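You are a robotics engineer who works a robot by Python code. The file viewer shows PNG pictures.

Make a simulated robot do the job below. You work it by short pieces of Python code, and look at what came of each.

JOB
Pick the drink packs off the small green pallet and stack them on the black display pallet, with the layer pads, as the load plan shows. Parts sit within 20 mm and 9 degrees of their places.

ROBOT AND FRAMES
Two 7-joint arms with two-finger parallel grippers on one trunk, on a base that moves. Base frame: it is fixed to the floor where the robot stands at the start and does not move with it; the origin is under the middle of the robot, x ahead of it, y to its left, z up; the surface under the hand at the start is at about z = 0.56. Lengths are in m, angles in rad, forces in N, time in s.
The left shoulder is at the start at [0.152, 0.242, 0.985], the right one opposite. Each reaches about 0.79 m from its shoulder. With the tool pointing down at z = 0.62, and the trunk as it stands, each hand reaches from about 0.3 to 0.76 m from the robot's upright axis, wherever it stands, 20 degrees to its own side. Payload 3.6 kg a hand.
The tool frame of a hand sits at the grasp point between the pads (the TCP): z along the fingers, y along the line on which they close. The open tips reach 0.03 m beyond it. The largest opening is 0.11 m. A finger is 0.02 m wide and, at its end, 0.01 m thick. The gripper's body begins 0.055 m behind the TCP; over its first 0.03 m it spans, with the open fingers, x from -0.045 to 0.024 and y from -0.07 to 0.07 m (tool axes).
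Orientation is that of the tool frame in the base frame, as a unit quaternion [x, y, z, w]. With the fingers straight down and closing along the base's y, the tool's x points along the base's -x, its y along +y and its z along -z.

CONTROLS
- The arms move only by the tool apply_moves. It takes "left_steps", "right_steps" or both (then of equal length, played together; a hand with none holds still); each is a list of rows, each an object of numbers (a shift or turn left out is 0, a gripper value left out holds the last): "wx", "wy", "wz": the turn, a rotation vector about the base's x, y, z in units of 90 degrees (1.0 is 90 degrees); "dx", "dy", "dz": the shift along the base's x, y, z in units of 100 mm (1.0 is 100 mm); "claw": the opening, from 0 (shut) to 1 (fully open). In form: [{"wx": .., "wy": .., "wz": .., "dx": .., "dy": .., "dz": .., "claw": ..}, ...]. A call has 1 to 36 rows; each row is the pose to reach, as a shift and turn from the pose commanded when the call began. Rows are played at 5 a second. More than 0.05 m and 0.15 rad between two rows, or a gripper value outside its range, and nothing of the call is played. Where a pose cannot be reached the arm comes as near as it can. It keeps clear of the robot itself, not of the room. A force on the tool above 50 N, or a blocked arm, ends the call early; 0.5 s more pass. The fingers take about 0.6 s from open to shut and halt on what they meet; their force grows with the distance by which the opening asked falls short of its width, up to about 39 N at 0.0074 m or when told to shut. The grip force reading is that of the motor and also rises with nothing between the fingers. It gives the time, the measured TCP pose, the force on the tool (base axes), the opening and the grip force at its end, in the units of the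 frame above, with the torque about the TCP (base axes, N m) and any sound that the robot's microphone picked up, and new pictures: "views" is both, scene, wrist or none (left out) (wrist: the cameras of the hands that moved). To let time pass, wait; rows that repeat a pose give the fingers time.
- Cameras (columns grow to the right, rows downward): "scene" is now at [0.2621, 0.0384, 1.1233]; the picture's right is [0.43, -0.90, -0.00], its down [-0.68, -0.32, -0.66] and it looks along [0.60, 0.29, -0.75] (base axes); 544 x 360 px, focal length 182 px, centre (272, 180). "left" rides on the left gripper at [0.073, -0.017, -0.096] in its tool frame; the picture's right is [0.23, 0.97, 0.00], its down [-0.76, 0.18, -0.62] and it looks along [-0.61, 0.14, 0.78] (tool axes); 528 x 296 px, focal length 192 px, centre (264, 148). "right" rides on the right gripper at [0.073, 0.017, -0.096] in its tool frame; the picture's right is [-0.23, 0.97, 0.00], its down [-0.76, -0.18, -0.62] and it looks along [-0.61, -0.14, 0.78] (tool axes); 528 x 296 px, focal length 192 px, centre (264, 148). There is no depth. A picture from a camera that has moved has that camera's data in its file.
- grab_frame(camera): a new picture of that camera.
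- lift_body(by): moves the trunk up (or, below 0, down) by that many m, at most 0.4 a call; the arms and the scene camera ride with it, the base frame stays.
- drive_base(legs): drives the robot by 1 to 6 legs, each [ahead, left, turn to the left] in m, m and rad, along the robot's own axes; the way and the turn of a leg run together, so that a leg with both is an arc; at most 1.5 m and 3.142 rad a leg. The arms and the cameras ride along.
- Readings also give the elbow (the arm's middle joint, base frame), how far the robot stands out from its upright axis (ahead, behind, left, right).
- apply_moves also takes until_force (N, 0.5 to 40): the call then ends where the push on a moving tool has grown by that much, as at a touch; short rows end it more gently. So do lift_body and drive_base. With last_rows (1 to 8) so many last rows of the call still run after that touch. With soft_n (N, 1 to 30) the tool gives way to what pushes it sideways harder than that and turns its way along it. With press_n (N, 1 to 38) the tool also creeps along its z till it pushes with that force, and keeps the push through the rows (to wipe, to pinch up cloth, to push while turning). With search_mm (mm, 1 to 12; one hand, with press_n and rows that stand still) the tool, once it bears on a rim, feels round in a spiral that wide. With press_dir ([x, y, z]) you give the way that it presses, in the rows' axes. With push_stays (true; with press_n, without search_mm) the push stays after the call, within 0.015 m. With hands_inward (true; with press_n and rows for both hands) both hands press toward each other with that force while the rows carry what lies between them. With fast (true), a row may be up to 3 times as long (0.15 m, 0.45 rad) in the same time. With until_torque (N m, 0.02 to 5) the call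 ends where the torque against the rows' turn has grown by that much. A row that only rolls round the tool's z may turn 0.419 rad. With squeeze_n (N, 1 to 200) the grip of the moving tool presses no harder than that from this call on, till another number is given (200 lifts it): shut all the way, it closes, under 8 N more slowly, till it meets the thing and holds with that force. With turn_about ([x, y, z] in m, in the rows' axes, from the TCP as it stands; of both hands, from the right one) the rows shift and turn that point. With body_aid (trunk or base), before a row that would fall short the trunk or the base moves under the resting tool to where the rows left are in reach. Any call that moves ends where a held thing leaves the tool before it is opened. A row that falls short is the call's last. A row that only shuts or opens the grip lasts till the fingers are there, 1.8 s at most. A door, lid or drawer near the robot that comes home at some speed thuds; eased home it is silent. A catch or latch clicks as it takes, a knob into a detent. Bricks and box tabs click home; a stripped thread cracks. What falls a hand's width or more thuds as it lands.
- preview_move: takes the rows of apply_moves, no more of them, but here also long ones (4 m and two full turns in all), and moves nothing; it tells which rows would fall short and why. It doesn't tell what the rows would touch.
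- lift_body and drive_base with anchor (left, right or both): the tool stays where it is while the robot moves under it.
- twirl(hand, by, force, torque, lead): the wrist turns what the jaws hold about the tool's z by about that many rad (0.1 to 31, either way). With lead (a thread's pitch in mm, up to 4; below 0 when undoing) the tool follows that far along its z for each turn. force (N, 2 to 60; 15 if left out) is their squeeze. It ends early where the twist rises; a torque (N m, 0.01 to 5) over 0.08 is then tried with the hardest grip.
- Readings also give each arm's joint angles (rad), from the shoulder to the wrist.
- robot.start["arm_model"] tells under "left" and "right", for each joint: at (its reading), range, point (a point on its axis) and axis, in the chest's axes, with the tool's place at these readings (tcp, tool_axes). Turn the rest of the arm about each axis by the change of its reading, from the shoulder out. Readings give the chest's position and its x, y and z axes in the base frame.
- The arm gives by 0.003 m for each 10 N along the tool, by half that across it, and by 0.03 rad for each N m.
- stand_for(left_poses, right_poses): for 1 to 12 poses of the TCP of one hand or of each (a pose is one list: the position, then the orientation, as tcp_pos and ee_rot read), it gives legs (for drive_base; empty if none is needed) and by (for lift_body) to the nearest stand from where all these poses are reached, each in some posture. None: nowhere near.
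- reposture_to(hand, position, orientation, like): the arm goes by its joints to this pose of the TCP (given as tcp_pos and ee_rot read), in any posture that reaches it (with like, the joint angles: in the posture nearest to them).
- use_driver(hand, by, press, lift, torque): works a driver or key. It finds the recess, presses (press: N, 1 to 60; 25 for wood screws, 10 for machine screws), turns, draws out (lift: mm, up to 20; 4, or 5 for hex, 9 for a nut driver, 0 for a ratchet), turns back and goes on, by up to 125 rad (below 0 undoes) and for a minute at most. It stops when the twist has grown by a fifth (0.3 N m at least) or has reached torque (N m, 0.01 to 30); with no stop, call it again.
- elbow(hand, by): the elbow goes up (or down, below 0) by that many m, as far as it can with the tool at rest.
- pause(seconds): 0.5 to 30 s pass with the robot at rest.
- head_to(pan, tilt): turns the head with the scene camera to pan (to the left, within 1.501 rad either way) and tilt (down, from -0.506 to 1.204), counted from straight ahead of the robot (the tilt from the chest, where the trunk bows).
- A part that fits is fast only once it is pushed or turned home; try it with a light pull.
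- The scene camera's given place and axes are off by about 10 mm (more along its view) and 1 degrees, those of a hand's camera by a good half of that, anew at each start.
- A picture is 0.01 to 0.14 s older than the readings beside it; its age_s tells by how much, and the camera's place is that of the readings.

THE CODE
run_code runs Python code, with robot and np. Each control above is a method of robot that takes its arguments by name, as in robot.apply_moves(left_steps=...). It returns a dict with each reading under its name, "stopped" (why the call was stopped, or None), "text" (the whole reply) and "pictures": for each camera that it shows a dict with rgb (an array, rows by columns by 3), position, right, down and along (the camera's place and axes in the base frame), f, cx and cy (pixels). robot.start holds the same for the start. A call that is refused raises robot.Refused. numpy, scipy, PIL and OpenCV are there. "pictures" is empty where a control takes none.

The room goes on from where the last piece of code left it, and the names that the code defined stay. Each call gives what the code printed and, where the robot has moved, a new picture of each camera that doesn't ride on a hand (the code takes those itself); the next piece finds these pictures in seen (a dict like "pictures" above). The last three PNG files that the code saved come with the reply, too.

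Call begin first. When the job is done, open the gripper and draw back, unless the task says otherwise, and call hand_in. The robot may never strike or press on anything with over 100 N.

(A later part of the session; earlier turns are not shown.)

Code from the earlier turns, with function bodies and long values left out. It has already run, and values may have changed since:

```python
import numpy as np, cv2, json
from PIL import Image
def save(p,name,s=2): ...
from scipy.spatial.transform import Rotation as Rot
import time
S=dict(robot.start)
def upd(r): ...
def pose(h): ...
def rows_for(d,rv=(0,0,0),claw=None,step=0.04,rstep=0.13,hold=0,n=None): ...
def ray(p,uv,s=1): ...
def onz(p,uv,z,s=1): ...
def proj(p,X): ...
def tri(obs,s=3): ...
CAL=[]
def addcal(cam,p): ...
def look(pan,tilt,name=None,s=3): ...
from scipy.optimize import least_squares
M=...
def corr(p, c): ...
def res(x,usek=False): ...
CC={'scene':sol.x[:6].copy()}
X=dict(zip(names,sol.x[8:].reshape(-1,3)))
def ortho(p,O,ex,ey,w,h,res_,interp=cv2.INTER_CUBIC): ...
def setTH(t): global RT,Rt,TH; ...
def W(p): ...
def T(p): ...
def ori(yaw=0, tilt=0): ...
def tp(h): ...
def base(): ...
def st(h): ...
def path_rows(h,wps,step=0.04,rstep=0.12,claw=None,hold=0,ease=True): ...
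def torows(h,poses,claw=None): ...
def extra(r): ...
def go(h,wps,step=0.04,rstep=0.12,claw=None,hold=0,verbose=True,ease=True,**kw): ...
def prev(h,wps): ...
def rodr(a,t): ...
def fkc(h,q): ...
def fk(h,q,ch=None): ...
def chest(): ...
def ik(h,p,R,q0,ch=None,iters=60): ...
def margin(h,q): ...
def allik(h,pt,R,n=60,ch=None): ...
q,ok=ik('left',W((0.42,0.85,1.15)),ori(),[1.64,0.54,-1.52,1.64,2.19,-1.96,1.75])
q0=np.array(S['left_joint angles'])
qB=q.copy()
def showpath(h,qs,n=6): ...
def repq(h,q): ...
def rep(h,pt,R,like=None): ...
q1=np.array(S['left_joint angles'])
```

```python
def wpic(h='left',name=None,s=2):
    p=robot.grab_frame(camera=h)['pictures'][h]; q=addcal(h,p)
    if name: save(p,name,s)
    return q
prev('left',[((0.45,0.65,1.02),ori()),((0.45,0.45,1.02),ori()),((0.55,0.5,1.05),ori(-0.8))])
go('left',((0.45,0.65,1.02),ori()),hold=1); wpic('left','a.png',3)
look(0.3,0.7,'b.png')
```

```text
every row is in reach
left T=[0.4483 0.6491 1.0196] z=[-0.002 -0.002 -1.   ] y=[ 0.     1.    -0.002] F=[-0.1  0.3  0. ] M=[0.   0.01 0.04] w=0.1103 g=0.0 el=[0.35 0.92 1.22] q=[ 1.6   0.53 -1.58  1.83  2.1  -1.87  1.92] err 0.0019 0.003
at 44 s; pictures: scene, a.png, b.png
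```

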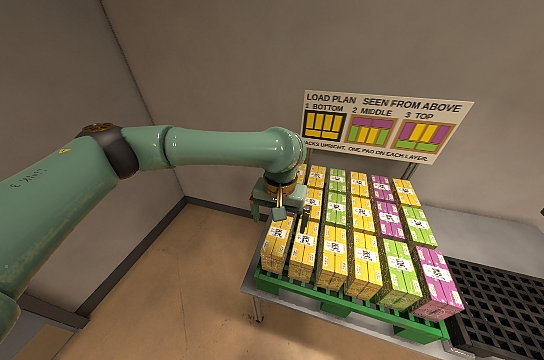

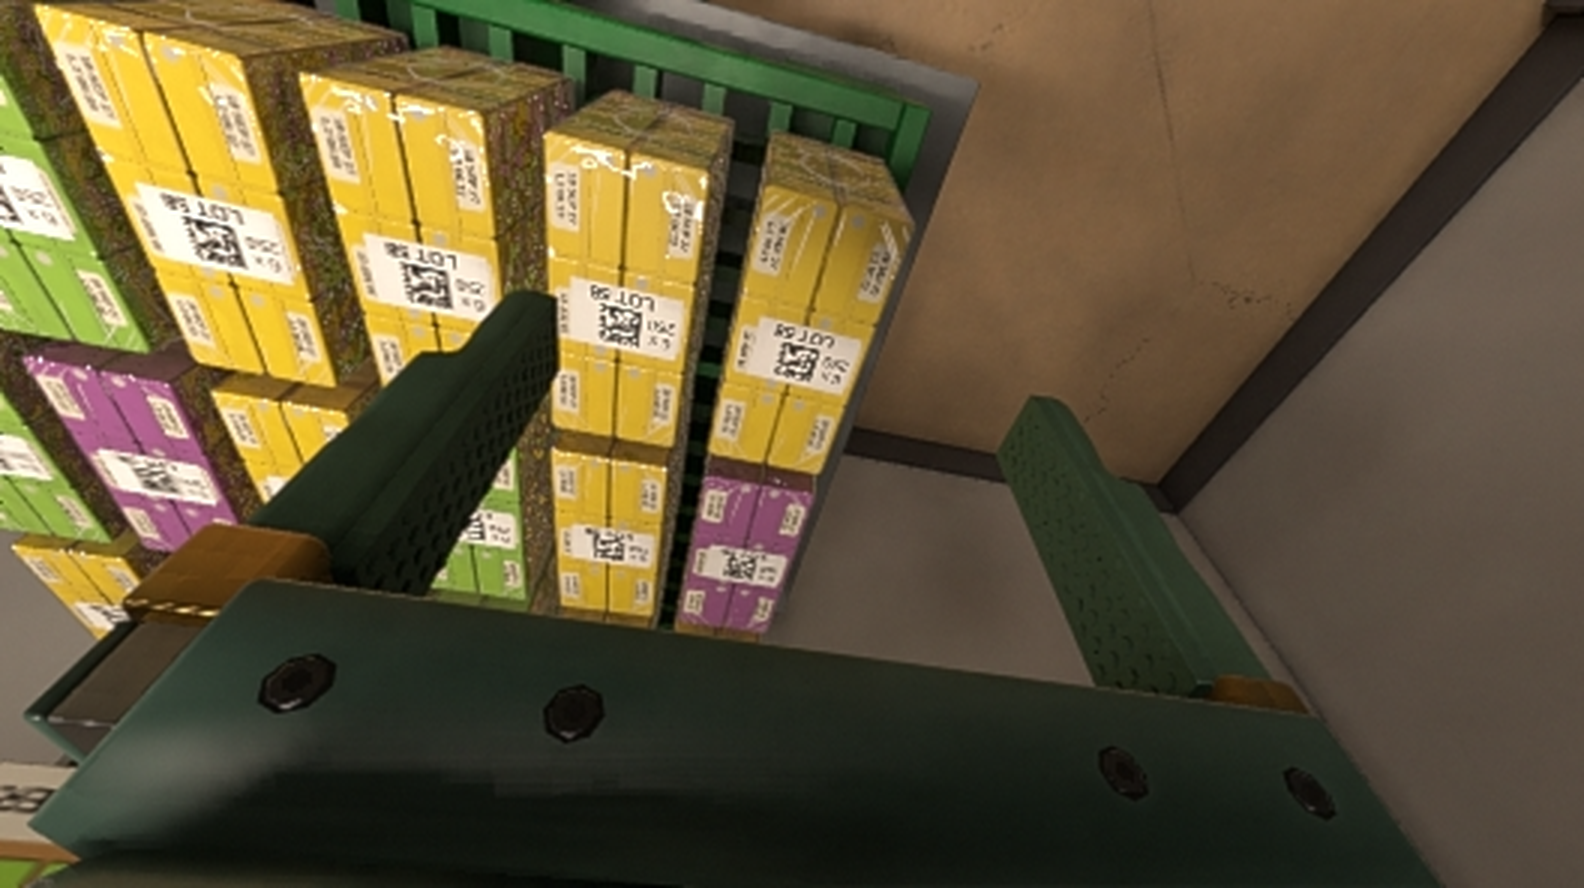

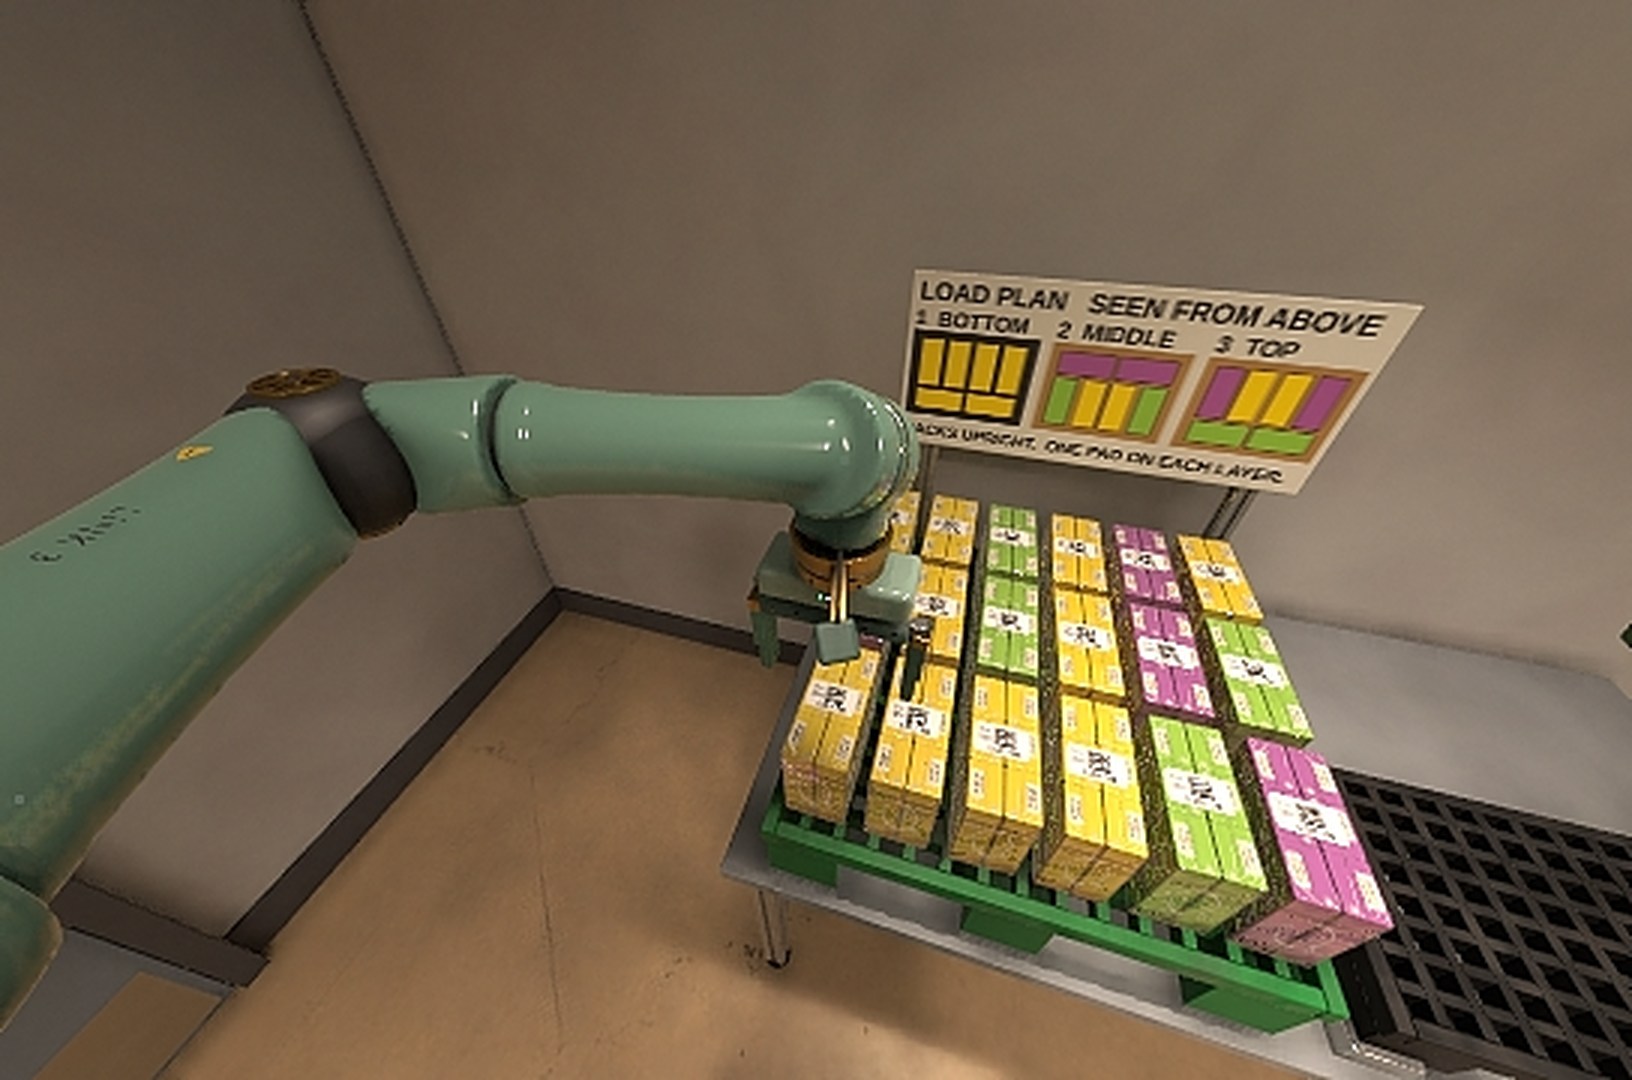

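```python
b=base()
r=prev('right',((b[0]+0.15,b[1]-0.55,1.2),ori(-0.8)))
r=prev('right',((b[0]+0.15,b[1]-0.55,1.2),ori(0.3)))
i0=len(CAL)-2
for pt,R in [((0.52,0.5,1.02),ori()),((0.55,0.5,1.05),ori(-0.8)),((0.55,0.62,1.0),ori(-1.57)),((0.55,0.62,1.0),ori(-0.6,0.2)),((0.5,0.55,0.95),ori(0.3,-0.2)),((0.52,0.62,0.92),ori(0,0))]:
    r=robot.preview_move(left_steps=torows('left',[(W(pt),R)]))
    print(r['text'])
    if 'every row' in r['text']:
        go('left',(pt,R),hold=2); wpic('left')
ims=[c['rgb'] for c in CAL[i0:] if c['cam']=='left']
while len(ims)%3: ims.append(ims[0]*0)
Image.fromarray(np.vstack([np.hstack(ims[i:i+3]) for i in range(0,len(ims),3)])).save('a.png')
```

```text
right hand would fall short: row 1 (row 1: joint 1, 7 at its end (1 is at the shoulder); short by 0.229 m and 0.506 rad; another posture of the arm reaches the last pose; with body_aid the robot looks for a place from which the rows are in reach)
right hand would fall short: row 1 (row 1: joint 7 at its end (1 is at the shoulder); short by 0.302 m and 0.262 rad; another posture of the arm reaches the last pose; with body_aid the robot looks for a place from which the rows are in reach)
every row is in reach
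left T=[0.5205 0.5021 1.0201] z=[-0.002  0.    -1.   ] y=[0. 1. 0.] F=[-0.3 -0.1  1.2] M=[-0.02 -0.02 -0.01] w=0.1103 g=0.0 el=[0.37 0.75 1.22] q=[ 1.6  -0.03 -1.56  1.1   2.1  -1.88  1.74] err 0.0022 0.002
every row is in reach
left T=[0.5487 0.4998 1.0498] z=[ 0.001  0.002 -1.   ] y=[0.716 0.698 0.002] F=[-0.9 -0.4  0.3] M=[ 0.   -0.02 -0.01] w=0.1103 g=0.0 el=[0.37 0.73 1.22] q=[ 1.59 -0.11 -1.4   0.89  2.08 -2.04  0.88] err 0.0014 0.003
every row is in reach
left T=[0.5498 0.6178 1.0026] z=[-0.005 -0.003 -1.   ] y=[ 1.     0.002 -0.005] F=[ 0.3 -0.7  1. ] M=[0.02 0.   0.  ] w=0.1103 g=0.0 el=[0.36 0.84 1.17] q=[ 1.4   0.25 -1.28  1.25  1.97 -2.09  0.1 ] err 0.0034 0.006
every row is in reach
left T=[0.551  0.6219 0.9987] z=[ 0.163 -0.11  -0.981] y=[0.568 0.823 0.002] F=[ 0.1  0.6 -0.2] M=[0.02 0.02 0.01] w=0.1103 g=0.0 el=[0.36 0.88 1.16] q=[ 1.38  0.38 -1.31  1.48  1.77 -1.83  1.03] err 0.0025 0.005
every row is in reach
left T=[0.5002 0.5482 0.9501] z=[-0.185 -0.056 -0.981] y=[-0.297  0.955  0.001] F=[0.4 0.6 0.3] M=[ 0.02  0.   -0.01] w=0.1103 g=0.0 el=[0.37 0.8  1.17] q=[ 1.43  0.11 -1.5   1.16  2.12 -1.88  1.94] err 0.0018 0.006
every row is in reach
left T=[0.5195 0.6226 0.9196] z=[-0.004 -0.001 -1.   ] y=[ 0.     1.    -0.001] F=[-0.8 -0.3 -0.5] M=[ 0.   -0.02 -0.01] w=0.1103 g=0.0 el=[0.35 0.85 1.14] q=[ 1.35  0.31 -1.49  1.36  1.84 -1.8   1.61] err 0.0026 0.004
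at 56 s; pictures: scene, a.png
```

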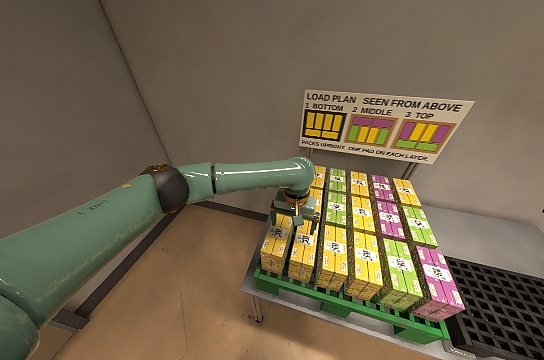

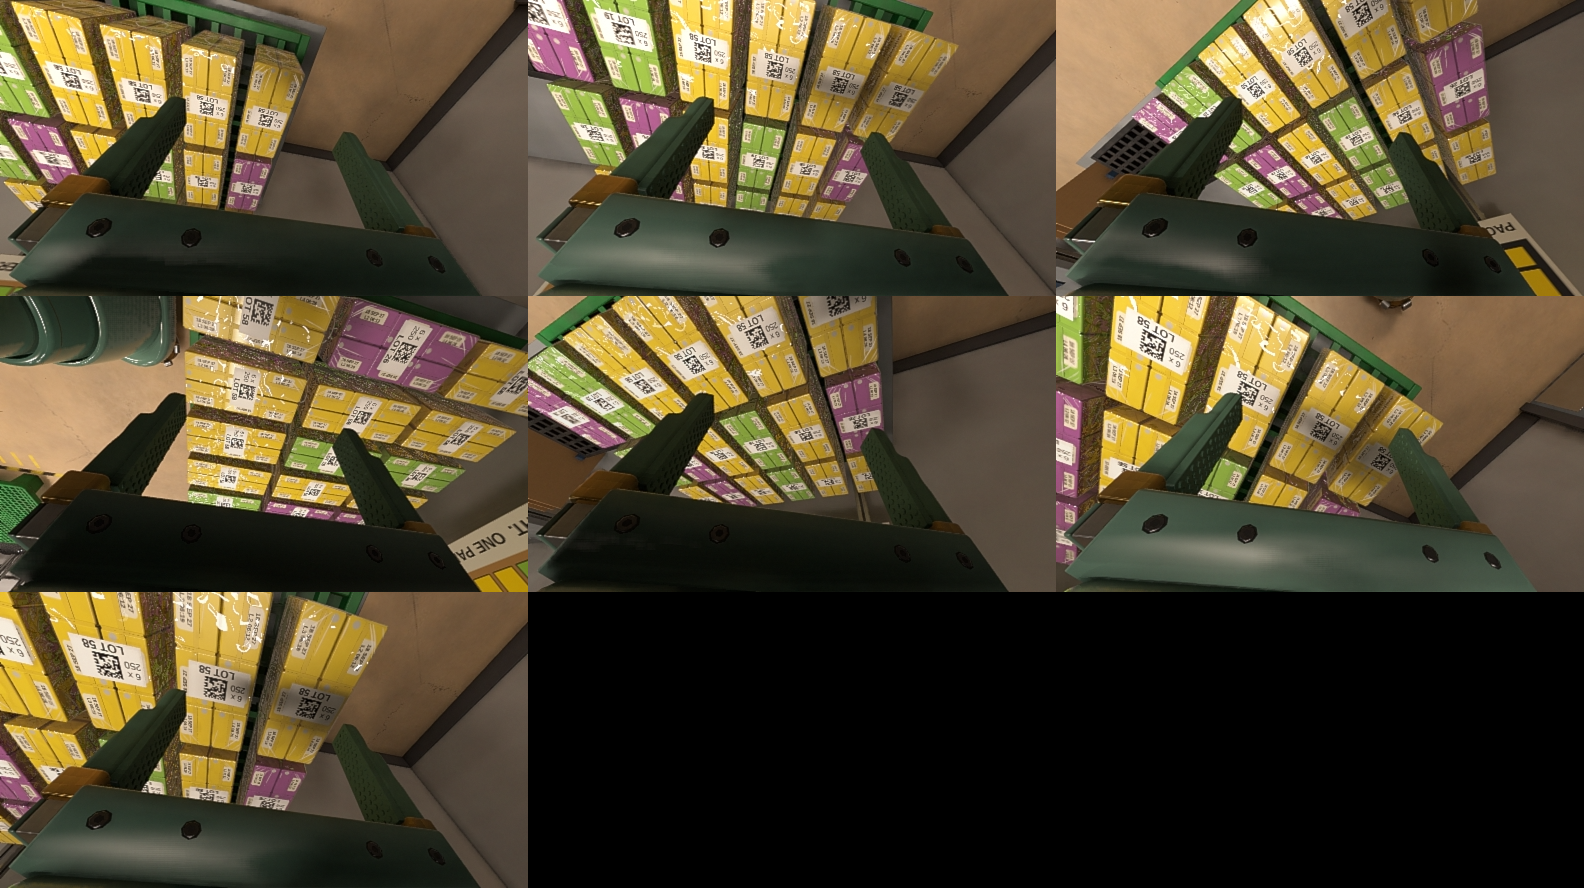

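```python
CC['left']=np.zeros(6); CC['right']=np.zeros(6)
def cp(p): return corr(p,CC[p['cam']])
def topview(p,z,u0=0.40,u1=1.02,v0=0.10,v1=0.76,res_=0.001):
    # image up = +u, image left = +v
    pc=cp(p); O=W((u1,v1,z)); im=ortho(pc,O,W((0,-1,0)),W((-1,0,0)),v1-v0,u1-u0,res_)
    return im
LI=[i for i,c in enumerate(CAL) if c['cam']=='left']; print(LI,len(CAL))
ims=[topview(CAL[i],0.827,res_=0.0015) for i in LI+[9]]
Image.fromarray(np.vstack([np.hstack(ims[i:i+4]) for i in range(0,8,4)])).save('a.png')
```

```text
[14, 16, 17, 18, 19, 20, 21] 22
at 56 s; pictures: a.png
```

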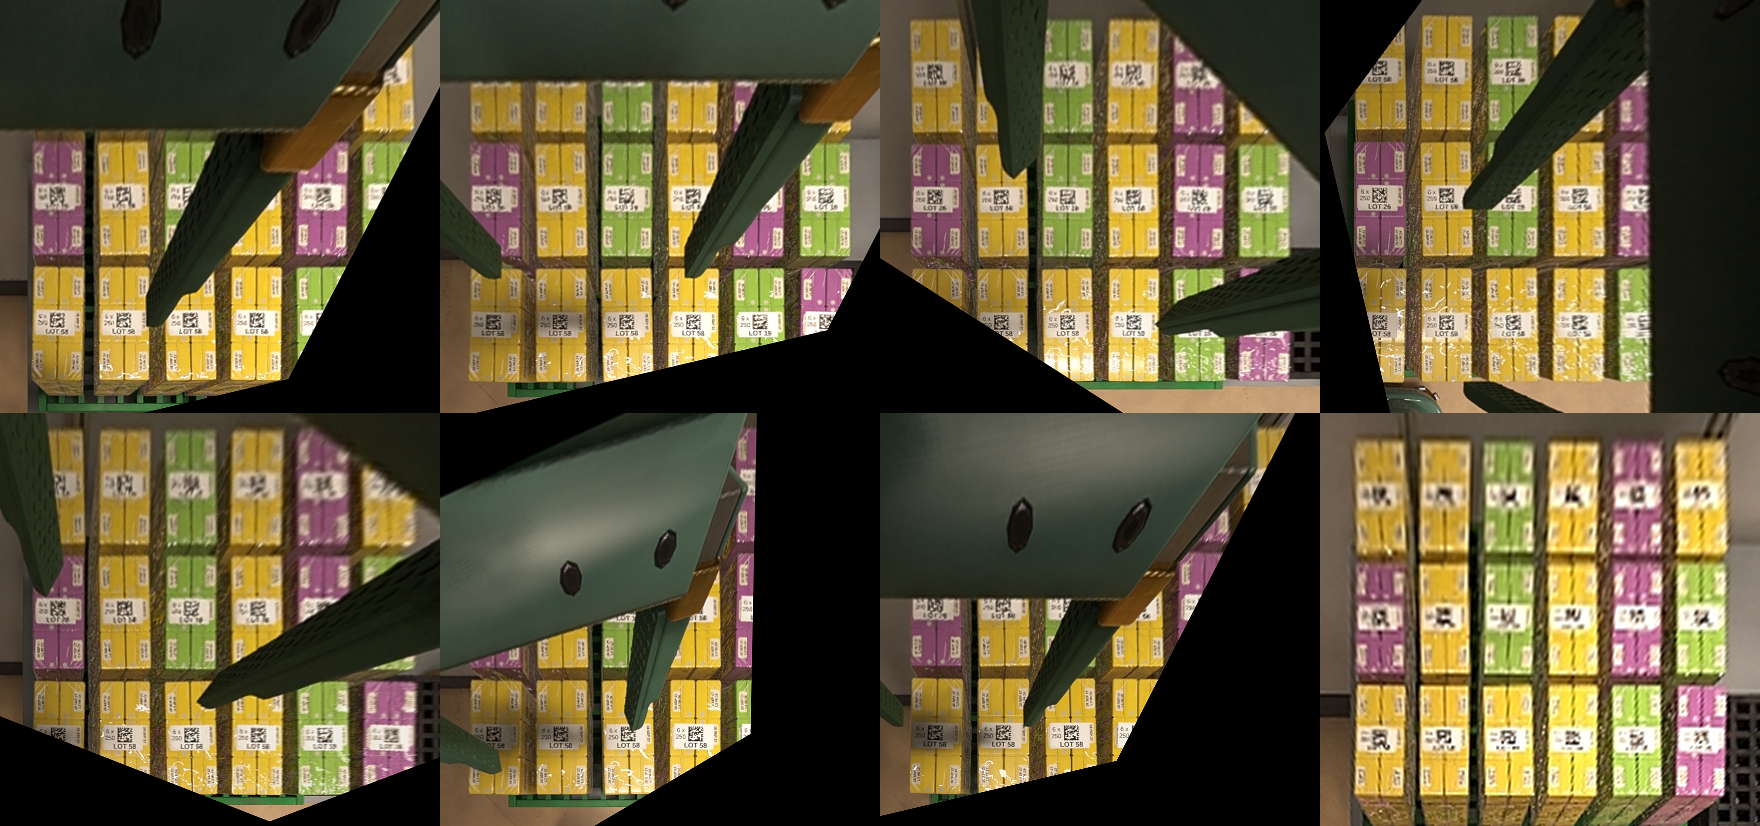

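```python
a=topview(CAL[14],0.827,0.42,0.64,0.43,0.73,0.0004)
b=topview(CAL[21],0.827,0.42,0.64,0.43,0.73,0.0004)
Image.fromarray(np.hstack([a,b])).save('a.png')
# gripper mask for left cam
stack=np.array([CAL[i]['rgb'] for i in LI]).astype(float)
```

```text
at 56 s; pictures: a.png
```

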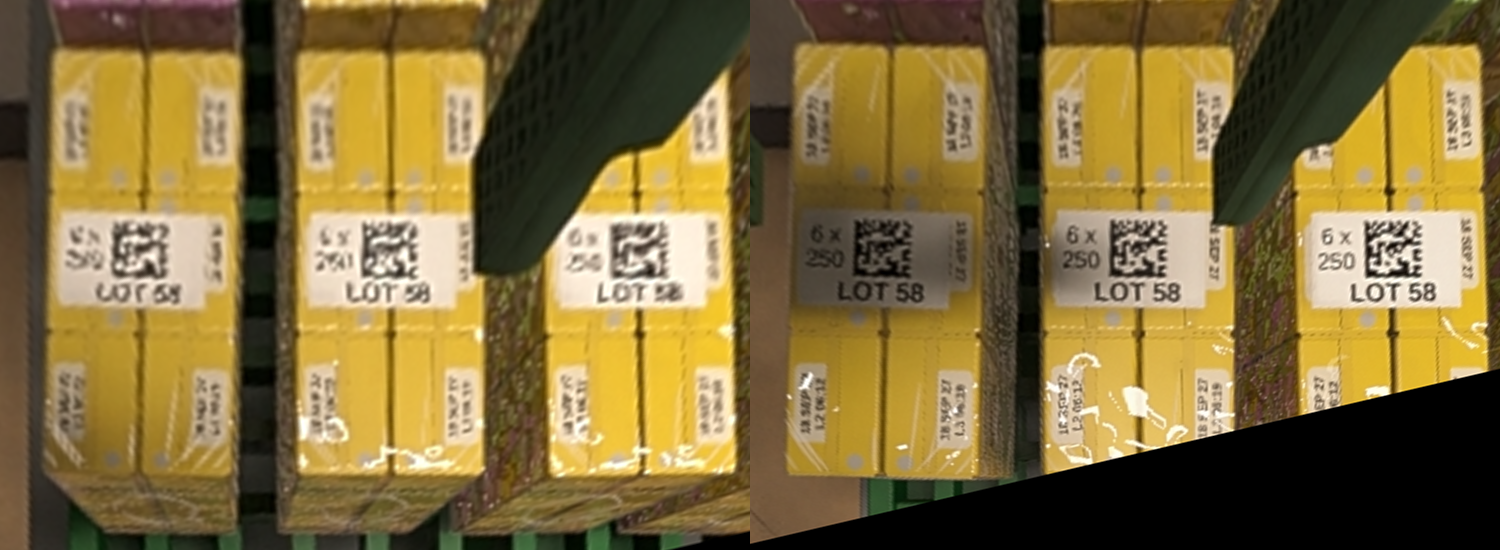

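```python
def patch(p,c,z,hu,hv,res_,yaw=0):
    # ortho patch centred on table point c; image up = +u rotated by yaw
    eu=np.array([np.cos(yaw),np.sin(yaw),0]); ev=np.array([-np.sin(yaw),np.cos(yaw),0])
    O=np.array([c[0],c[1],z])+eu*hu+ev*hv
    return ortho(cp(p),W(O),W(-ev),W(-eu),2*hv,2*hu,res_)
def feat(im): return im[...,2].astype(np.float32)
# template from CAL[14], second pack: centre px (390,262)
cu,cv_=0.64-262*0.0004,0.73-391*0.0004
TPL=feat(patch(CAL[14],(cu,cv_),0.827,0.026*1.025,0.034*1.025,0.0005*1.025))
print(TPL.shape)
def match(p,c,z,srch=0.015,yaw=0,blur=0):
    im=feat(patch(p,c,z,0.026+srch,0.034+srch,0.0005,yaw))
    t=cv2.GaussianBlur(TPL,(0,0),3+blur); im=cv2.GaussianBlur(im,(0,0),2)
    m=cv2.matchTemplate(im,t,cv2.TM_CCOEFF_NORMED); _,sc,_,(x,y)=cv2.minMaxLoc(m)
    if not(0<x<m.shape[1]-1 and 0<y<m.shape[0]-1): return None,0
    dx=0.5*(m[y,x-1]-m[y,x+1])/(m[y,x-1]-2*m[y,x]+m[y,x+1]); dy=0.5*(m[y-1,x]-m[y+1,x])/(m[y-1,x]-2*m[y,x]+m[y+1,x])
    du=srch-(y+dy)*0.0005; dv=srch-(x+dx)*0.0005
    return np.array([c[0]+du*np.cos(yaw)-dv*np.sin(yaw),c[1]+du*np.sin(yaw)+dv*np.cos(yaw),z]),sc
PK={(r_,c_):np.array([0.534+0.184*r_,0.67-0.097*c_,0.835]) for r_ in range(3) for c_ in range(6)}
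def collect(idx):
    OBS=[]
    for i in idx:
        p=CAL[i]; n=0
        for k,c in PK.items():
            uv=proj(cp(p),W(c))[0]; h_,w_=p['rgb'].shape[:2]
            if not(12<uv[0]<w_-12 and 12<uv[1]<h_-12): continue
            m,sc=match(p,c,c[2],blur=0 if p['cam']=='left' else 2)
            if sc>0.8: OBS.append((i,k,proj(cp(p),W(m))[0],sc)); n+=1
        print(i,p['cam'],n,end='; ')
    return OBS
OBS=collect(range(len(CAL)))
def ba():
    keys=list(PK); idx=sorted({o[0] for o in OBS}|set(range(10)))
    mn=list(M)
    def unpack(x):
        return x[:6],x[6:12],x[12],x[13:49].reshape(-1,2),x[49:49+3*len(mn)].reshape(-1,3),x[49+3*len(mn):].reshape(-1,6)
    def f(x):
        cs,cl,z,P,XM,dP=unpack(x); out=[]
        C={i:corr(CAL[i],(cs if CAL[i]['cam']=='scene' else cl)+dP[j]) for j,i in enumerate(idx)}
        for i,k,uv,sc in OBS:
            out+=list((proj(C[i],W(np.r_[P[keys.index(k)],z]))[0]-uv)/0.3)
        for j,n in enumerate(mn):
            if n[0] in 'py' and not n.startswith(('plan','pad')): 
                out+=list((XM[j]-X[n])); continue
            for i,uv in M[n].items(): out+=list((proj(C[i],XM[j])[0]-np.array(uv)/3)/0.5)
        out+=list(cs[:3]/0.017)+list(cs[3:]/[0.008,0.008,0.015])+list(cl[:3]/0.01)+list(cl[3:]/[0.005,0.005,0.008])
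        out+=list((dP/[0.002,0.002,0.002,0.001,0.001,0.001]).ravel())
        return np.array(out)
    x0=np.r_[CC['scene'],CC['left'],PK[0,0][2],np.array([PK[k][:2] for k in keys]).ravel(),np.array([X[n] for n in mn]).ravel(),np.zeros(6*len(idx))]
    s=least_squares(f,x0,loss='soft_l1',x_scale=0.001,max_nfev=25)
    cs,cl,z,P,XM,dP=unpack(s.x)
    CC['scene']=cs.copy();CC['left']=cl.copy()
    for k,p in zip(keys,P): PK[k]=np.r_[p,z]
    for n,x_ in zip(mn,XM): X[n]=x_
    print('\nrms',np.sqrt(np.mean(s.fun[:2*len(OBS)]**2))*0.3,cs,cl,z); print('dP rms',np.sqrt((dP**2).mean(0)))
    return s
t0=time.time(); s=ba(); print(time.time()-t0)
for r_ in range(3): print([PK[r_,c_][:2].round(4).tolist() for c_ in range(6)])
for n in X: print(n,T(X[n]))
```

```text
(104, 136)
0 scene 1; 1 scene 1; 2 scene 8; 3 scene 1; 4 scene 4; 5 scene 8; 6 scene 9; 7 scene 8; 8 scene 9; 9 scene 8; 10 scene 4; 11 scene 0; 12 scene 1; 13 scene 9; 14 left 7; 15 scene 8; 16 left 9; 17 left 10; 18 left 7; 19 left 11; 20 left 2; 21 left 2; 
rms 0.06536029741455053 [ 0.0055  0.0001  0.0044 -0.0028  0.0013  0.0205] [-0.0022 -0.0023  0.0022 -0.0014 -0.004   0.005 ] 0.8309082952216145
dP rms [0.0005 0.0006 0.0005 0.0003 0.0002 0.0003]
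44.813472509384155
[[0.5311, 0.6698], [0.5305, 0.5734], [0.5303, 0.477], [0.5301, 0.3808], [0.53, 0.2846], [0.5296, 0.1886]]
[[0.7138, 0.6691], [0.7134, 0.5732], [0.7131, 0.4767], [0.7126, 0.3804], [0.7125, 0.284], [0.7122, 0.1879]]
[[0.8964, 0.6689], [0.8963, 0.5722], [0.8958, 0.4761], [0.8954, 0.3797], [0.902, 0.282], [0.902, 0.185]]
planTL [1.0442 0.6918 1.1724]
planTR [1.0436 0.0715 1.173 ]
planBL [1.046  0.6933 0.8917]
planBR [1.0362 0.0714 0.8962]
bFL [0.4295 0.0609 0.6624]
bFR [ 0.4321 -0.3363  0.6543]
bBL [0.7291 0.0617 0.6584]
bBR [ 0.7283 -0.3365  0.6595]
pFL [0.4474 0.2271 0.8244]
pFR [0.4462 0.1549 0.8239]
pBR [0.6084 0.1523 0.8304]
pbotFR [0.4462 0.1542 0.7019]
y00FL [0.4489 0.7082 0.8259]
y25BR [0.9741 0.1551 0.8306]
y20BL [0.9726 0.7053 0.832 ]
pad1tf [ 0.4454 -0.4235  0.8276]
pad1tb [ 0.7892 -0.419   0.8317]
pad1bf [ 0.4471 -0.4272  0.572 ]
pad2tf [ 0.4453 -0.4724  0.8287]
pad2tb [ 0.7876 -0.4673  0.8331]
pad3tf [ 0.4472 -0.5343  0.8269]
pad3tb [ 0.7899 -0.5295  0.8317]
tabFR [ 0.4062 -0.6124  0.5506]
tabFL [0.4054 0.7931 0.5563]
legL [0.4486 0.7534 0.0069]
gFL [0.4206 0.7308 0.6953]
at 56 s; pictures: none, as the robot has not moved
```

```python
p=cp(CAL[14]); stt=CAL[14]['state']; tP=np.array(stt['left_tcp_pos']); tR=Rot.from_quat(stt['left_ee_rot']).as_matrix()
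def toolpt(uv,x=0.01,s=3):
    o,d=ray(p,uv,s); o=tR.T@(o-tP); d=tR.T@d
    return o+d*(x-o[0])/d[0]
for nm,uv in [('Rtip in',(1030,396)),('Rtip out',(1058,398)),('Rstep a',(1112,476)),('Rstep b',(1142,487)),('Rup',(1175,530)),('Rroot',(1265,680)),('Ltip in',(527,291)),('Ltip out',(505,297)),('Lstep a',(460,350)),('Lstep b',(418,353)),('Lup',(350,425)),('Lroot',(250,522))]:
    print(nm,toolpt(uv))
im=Image.fromarray(CAL[14]['rgb'])
a=im.crop((80,85,200,205)).resize((840,840),Image.LANCZOS); b=im.crop((320,120,440,240)).resize((840,840),Image.LANCZOS)
Image.fromarray(np.hstack([np.array(a),np.array(b)])).save('a.png')
# grid fit
ks=[k for k in PK if k not in[(2,4),(2,5)]]
A=np.array([[1,k[0],k[1]] for k in ks]); G=np.linalg.lstsq(A,np.array([PK[k][:2] for k in ks]),rcond=None)[0]; print(G)
for k in PK: PK[k]=np.r_[np.array([1,k[0],k[1]])@G,0.831]
```

```text
Rtip in [0.01   0.0554 0.0258]
Rtip out [0.01   0.0635 0.0276]
Rstep a [ 0.01    0.0646 -0.0005]
Rstep b [ 0.01    0.0706 -0.0024]
Rup [ 0.01    0.0714 -0.0141]
Rroot [ 0.01    0.0686 -0.0445]
Ltip in [ 0.01   -0.0607  0.0267]
Ltip out [ 0.01   -0.0636  0.0223]
Lstep a [ 0.01   -0.0631  0.0006]
Lstep b [ 0.01   -0.0685 -0.0026]
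Lup [ 0.01   -0.068  -0.0229]
Lroot [ 0.01   -0.0683 -0.042 ]
[[ 0.531   0.6697]
 [ 0.1827 -0.0005]
 [-0.0003 -0.0963]]
at 56 s; pictures: a.png
```

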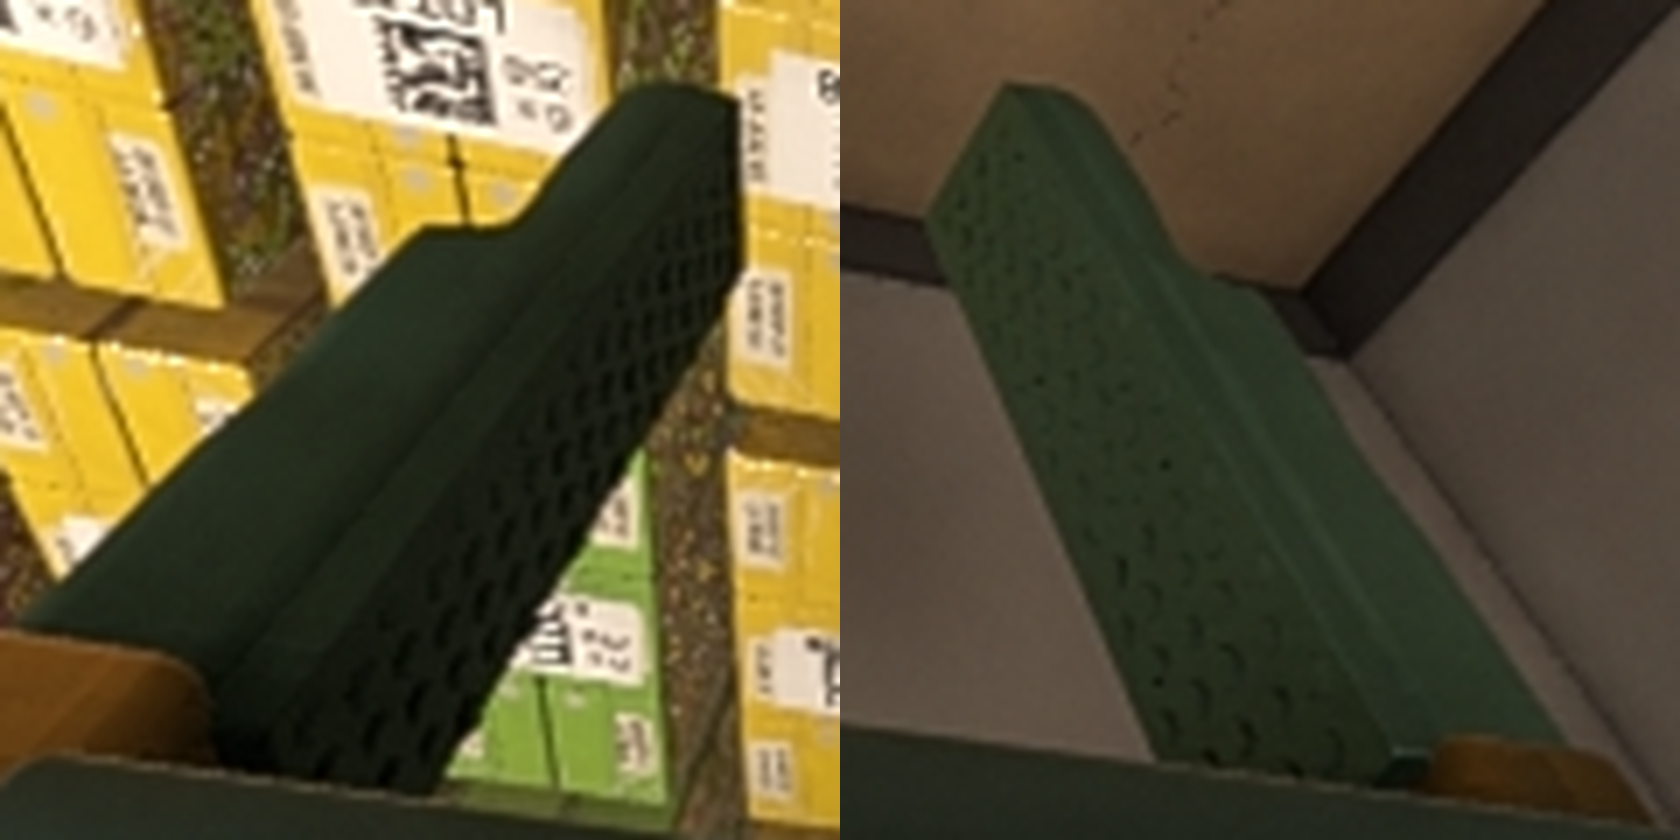

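```python
def tri2(d,s=3):
    X_,e=tri([(cp(CAL[i]),uv) for i,uv in d.items()],s); return T(X_),e
print('nb table corner',tri2({5:(1590,697),6:(1463,502),3:(955,468),2:(1590,728)}))
print('nb table far',tri2({5:(1257,379),6:(1152,315),3:(708,355),2:(1238,411)}))
print('right leg',tri2({5:(1078,887),6:(1105,773),3:(842,797),2:(1076,930),9:(1372,975)}))
print('nb leg',tri2({5:(1226,853),6:(1204,712),3:(902,687),2:(1228,893)}))
b=base(); print(st('right'))
for yaw in (0,-1.57,1.57):
    print(yaw); a=allik('right',(b[0]+0.1,b[1]-0.58,1.15),ori(yaw),n=30)
```

```text
nb table corner (array([ 0.459 , -0.8712,  0.8084]), [[1.1, -0.7], [0.3, -0.4], [0.7, 0.3], [-2.8, 0.0]])
nb table far (array([ 1.1676, -0.9056,  0.8026]), [[0.1, -0.2], [-0.1, -0.0], [-0.1, 0.1], [0.3, 0.2]])
right leg (array([ 0.4461, -0.5599,  0.01  ]), [[0.1, -0.0], [0.1, 0.7], [-0.4, -0.1], [0.3, -0.2], [0.1, -0.2]])
nb leg (array([ 0.4996, -0.8955,  0.0349]), [[0.3, 0.3], [-0.2, -0.1], [-0.3, 0.0], [0.3, 0.2]])
right T=[0.3563 0.2866 1.2614] z=[ 0.  0. -1.] y=[0.008 1.    0.   ] F=[-0.4  0.6 -0.2] M=[0.   0.03 0.  ] w=0.1101 g=0.1 el=[0.21 0.06 1.35] q=[ 2.32  1.   -1.6   2.03 -1.91  2.38 -2.94]
0
[ 2.38  0.29  1.42  2.08 -1.74 -1.42 -1.91] m 0.44 el [0.28 0.19 1.43]
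[2.21 0.32 1.37 2.08 0.63 1.61 0.26] m 0.44 el [0.3  0.18 1.39]
[ 1.62  0.48  1.21  2.08  0.43  2.51 -0.43] m 0.36 el [0.32 0.14 1.23]
[ 1.23  2.5  -1.17  2.08 -1.78  1.82  2.2 ] m 0.07 el [-0.15  0.1   1.35]
[ 1.91  2.31 -1.27  2.08 -2.76  2.84  1.62] m 0.02 el [-0.13  0.06  1.2 ]
[ 1.86  2.32 -1.26  2.08  2.84 -2.72  0.92] m 0.02 el [-0.13  0.06  1.21]
[ 1.49  0.52  1.19  2.08  0.2   2.84 -0.74] m 0.02 el [0.31 0.12 1.2 ]
[2.95 0.27 1.64 2.08 0.14 0.95 1.11] m 0.02 el [0.15 0.19 1.52]
-1.57
[2.48 0.28 1.46 2.08 0.55 1.32 2.09] m 0.44 el [0.26 0.19 1.45]
[2.02 0.36 1.31 2.08 0.63 1.86 1.64] m 0.44 el [0.32 0.17 1.34]
[ 1.75  0.44  1.23  2.08 -0.96 -2.27 -0.17] m 0.44 el [0.33 0.15 1.27]
[ 2.56  0.27  1.49  2.08 -1.96 -1.23 -0.28] m 0.40 el [0.24 0.19 1.47]
[1.61 0.48 1.21 2.08 0.42 2.52 1.12] m 0.34 el [0.32 0.14 1.23]
[ 1.29  2.48 -1.17  2.08  2.51 -1.89  1.82] m 0.09 el [-0.15  0.1   1.34]
[ 1.85  2.32 -1.26  2.08 -2.6   2.7  -2.96] m 0.04 el [-0.14  0.06  1.21]
[ 1.49  0.52  1.19  2.08 -0.38 -2.84  0.25] m 0.02 el [0.31 0.13 1.2 ]
[ 1.86  2.32 -1.26  2.08  2.84 -2.72  2.49] m 0.02 el [-0.13  0.06  1.21]
[1.49 0.52 1.19 2.08 0.2  2.84 0.83] m 0.02 el [0.31 0.12 1.2 ]
1.57
[ 2.12  0.34  1.34  2.08 -1.45 -1.72  2.8 ] m 0.21 el [0.31 0.17 1.37]
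[ 1.53  2.41 -1.2   2.08 -2.11  2.19  0.51] m 0.16 el [-0.15  0.08  1.28]
[ 1.88  2.32 -1.27  2.08 -2.68  2.77  0.12] m 0.09 el [-0.13  0.06  1.21]
[ 1.49  0.52  1.19  2.08 -0.38 -2.84 -2.89] m 0.02 el [0.31 0.13 1.2 ]
[ 1.49  0.52  1.19  2.08  0.2   2.84 -2.31] m 0.02 el [0.31 0.13 1.2 ]
[ 1.86  2.32 -1.26  2.08  2.84 -2.72 -0.65] m 0.02 el [-0.13  0.06  1.21]
[ 2.74  0.26  1.56  2.08 -2.2  -1.08  2.98] m 0.02 el [0.2 0.2 1.5]
[ 1.73  0.44  1.23  2.08 -0.94 -2.29  2.98] m 0.02 el [0.33 0.15 1.26]
at 56 s; pictures: none, as the robot has not moved
```

```python
b=base()
for pt,yaw in [((0.2,-0.5,1.15),-1.57),((0.15,-0.6,1.15),-1.57),((0.2,-0.55,1.1),-2.0)]:
    P=(b[0]+pt[0],b[1]+pt[1],pt[2])
    q,ok=ik('right',W(P),ori(yaw),np.array(S['right_joint angles'])+[-0.6,0.5,0,0,0,0,0.8]); print(q.round(2),ok,T(fk('right',q)[2][3]))
    prev('right',[((b[0]+0.38,b[1]-0.3,1.15),ori(yaw)),(P,ori(yaw))])
```

```text
[ 1.86  2.02 -1.31  2.24 -2.4   2.57 -2.37] True [-0.0547  0.0145  1.2252]
every row is in reach
[ 1.81  2.16 -1.29  1.96 -2.54  2.59 -2.83] True [-0.0943  0.033   1.2264]
every row is in reach
[ 1.86  2.09 -1.5   2.12 -2.37  2.3  -1.96] True [-0.0706  0.0217  1.2169]
every row is in reach
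at 56 s; pictures: scene
```

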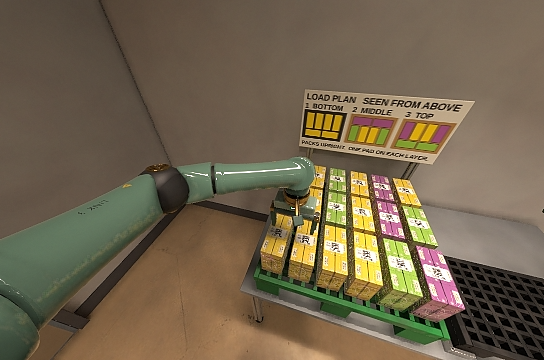

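```python
go('right',[((b[0]+0.38,b[1]-0.3,1.15),ori(-2.0)),((b[0]+0.15,b[1]-0.58,1.15),ori(-2.0))])
prev('left',[((0.5,0.65,1.15),ori()),((0.35,0.95,1.15),ori(-0.8)),((0.15,1.1,1.15),ori(-0.8))])
```

```text
right T=[ 0.1605 -0.0271  1.153 ] z=[-0.001  0.002 -1.   ] y=[ 0.912 -0.41  -0.001] F=[-0.1  0.6  0.3] M=[0.   0.03 0.  ] w=0.1101 g=0.0 el=[-0.11  0.04  1.26] q=[ 1.64  2.21 -1.2   2.04 -2.28  2.37 -2.19] err 0.0046 0.007
every row is in reach
at 63 s; pictures: scene
```

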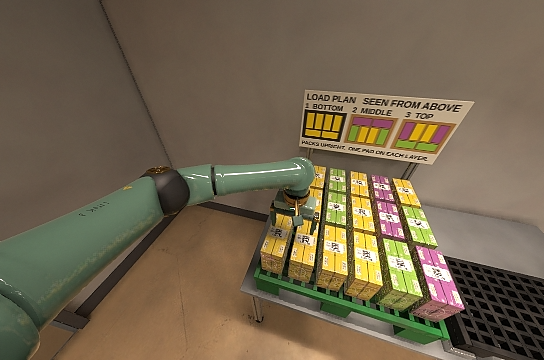

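```python
go('left',[((0.5,0.65,1.15),ori()),((0.35,0.95,1.15),ori(-0.8)),((0.12,1.12,1.15),ori(-0.8))])
print(S['stands out'],T(chest()[0])-np.r_[base()[:2],0],S['trunk travel left (down, up)'])
CH=[]
def rec():
    c,A=chest(); b=base(); CH.append((c[2],(T(c)-np.r_[b[:2],0])[0],np.arcsin(-A[2,0]),S['stands out'][0])); print(np.round(CH[-1],3),S['stands out'],tp('left'),tp('right'),T(S['left_elbow']))
rec()
for by in (-0.08,-0.08,-0.08):
    r=upd(robot.lift_body(by=by)); print(extra(r)); rec()
wpic('left','a.png')
```

```text
left T=[0.1169 1.1181 1.15  ] z=[-0.004  0.001 -1.   ] y=[ 0.717  0.697 -0.003] F=[0.  0.1 0.7] M=[0.03 0.02 0.01] w=0.1103 g=0.0 el=[-0.14  1.03  1.26] q=[ 1.63  2.39 -1.2   2.11  2.64 -2.33 -0.17] err 0.0036 0.004
[0.25, 0.301, 0.631, 0.632] [ 0.0323 -0.001   1.2396] [-0.354, 0.409]
[1.24  0.032 0.104 0.25 ] [0.25, 0.301, 0.631, 0.632] [0.1169 1.1181 1.15  ] [ 0.16   -0.0269  1.1522] [-0.1442  1.0252  1.2579]
[]
[1.161 0.057 0.172 0.25 ] [0.25, 0.301, 0.631, 0.636] [0.118  1.1195 1.0714] [ 0.1574 -0.0292  1.0728] [-0.1383  0.9861  1.2541]
[]
[1.08  0.089 0.262 0.272] [0.272, 0.301, 0.631, 0.635] [0.1187 1.1185 0.9916] [ 0.1585 -0.0287  0.9922] [-0.1236  0.9875  1.1007]
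['the left hand was carried 0.012 m aside']
[1.002 0.124 0.367 0.31 ] [0.31, 0.301, 0.631, 0.632] [0.1309 1.1174 0.911 ] [ 0.1582 -0.0275  0.9123] [-0.0921  0.9877  0.9847]
at 74 s; pictures: scene, a.png
```

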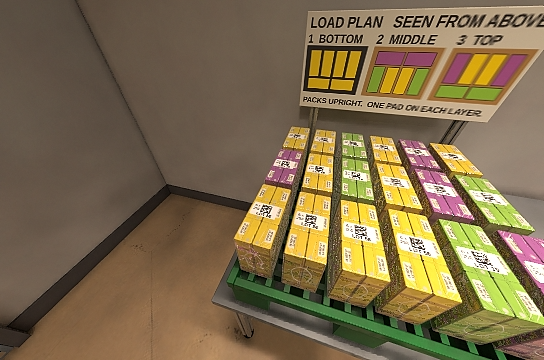

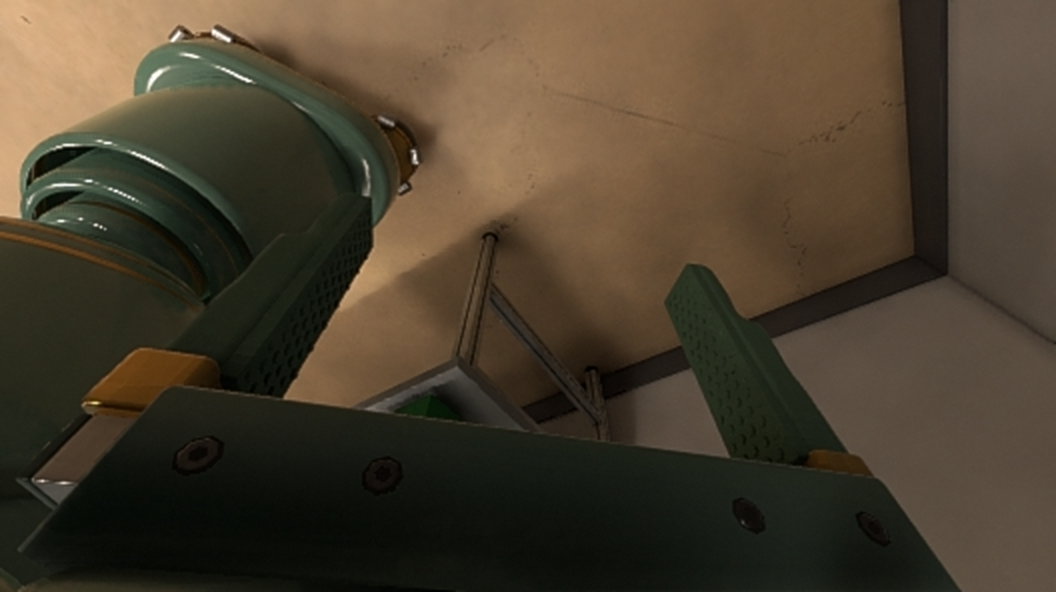

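```python
r=upd(robot.lift_body(by=0.10)); rec()
def drive(u,v,hd=0,verbose=True):
    b=base(); d=np.array([u-b[0],v-b[1]]); dh=hd-b[2]
    def loc(d,a): return [float(d[0]*np.cos(a)+d[1]*np.sin(a)),float(-d[0]*np.sin(a)+d[1]*np.cos(a))]
    if abs(dh)<0.02: legs=[loc(d,b[2])+[0.0]]
    elif np.linalg.norm(d)<0.005: legs=[[0.0,0.0,float(dh)]]
    else: legs=[loc(d,b[2])+[0.0],[0.0,0.0,float(dh)]]
    r=upd(robot.drive_base(legs=legs)); e=[l for l in extra(r) if 'joints allow' not in l]
    if verbose or e or r['stopped']: print('drive',base(),r['stopped'],e)
    return r
wp=[((0.2,1.1,1.08),ori(-0.8)),((0.38,0.95,1.08),ori(-0.6)),((0.48,0.72,1.05),ori())]
r=prev('left',wp)
if 'every row' in r['text']:
    go('left',wp)
    drive(0.02,-0.3)
    print(st('left'),st('right'),sep='\n')
    wpic('left','a.png',3); look(0.2,0.8,'b.png')
```

```text
[1.101 0.081 0.238 0.264] [0.264, 0.301, 0.631, 0.635] [0.1324 1.118  1.0097] [ 0.1595 -0.0278  1.0098] [-0.1146  0.9865  1.1854]
every row is in reach
left T=[0.4774 0.72   1.0499] z=[ 0.002  0.002 -1.   ] y=[0.002 1.    0.002] F=[-0.4 -0.  -0.9] M=[-0.   -0.03  0.03] w=0.1103 g=0.0 el=[0.3  0.94 1.29] q=[-0.45  2.56  0.9   1.88  2.7  -1.56  1.43] err 0.0026 0.004
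drive [ 0.0172 -0.3033  0.004 ] None []
left T=[ 0.4915 -0.1275  1.0485] z=[ 0.002 -0.    -1.   ] y=[-0.012  1.    -0.   ] F=[-0.5 -0.1  0. ] M=[ 0.01 -0.01  0.  ] w=0.1103 g=0.0 el=[0.31 0.09 1.29] q=[-0.45  2.56  0.9   1.88  2.7  -1.56  1.43]
right T=[ 0.1795 -0.8795  1.0102] z=[ 0.001  0.003 -1.   ] y=[ 0.913 -0.408 -0.   ] F=[ 0.3 -0.6 -0.9] M=[0.02 0.02 0.  ] w=0.1101 g=0.1 el=[-0.07 -0.74  1.25] q=[ 1.18  2.56 -1.16  2.08 -1.58  1.62 -2.06]
at 88 s; pictures: scene, a.png, b.png
```

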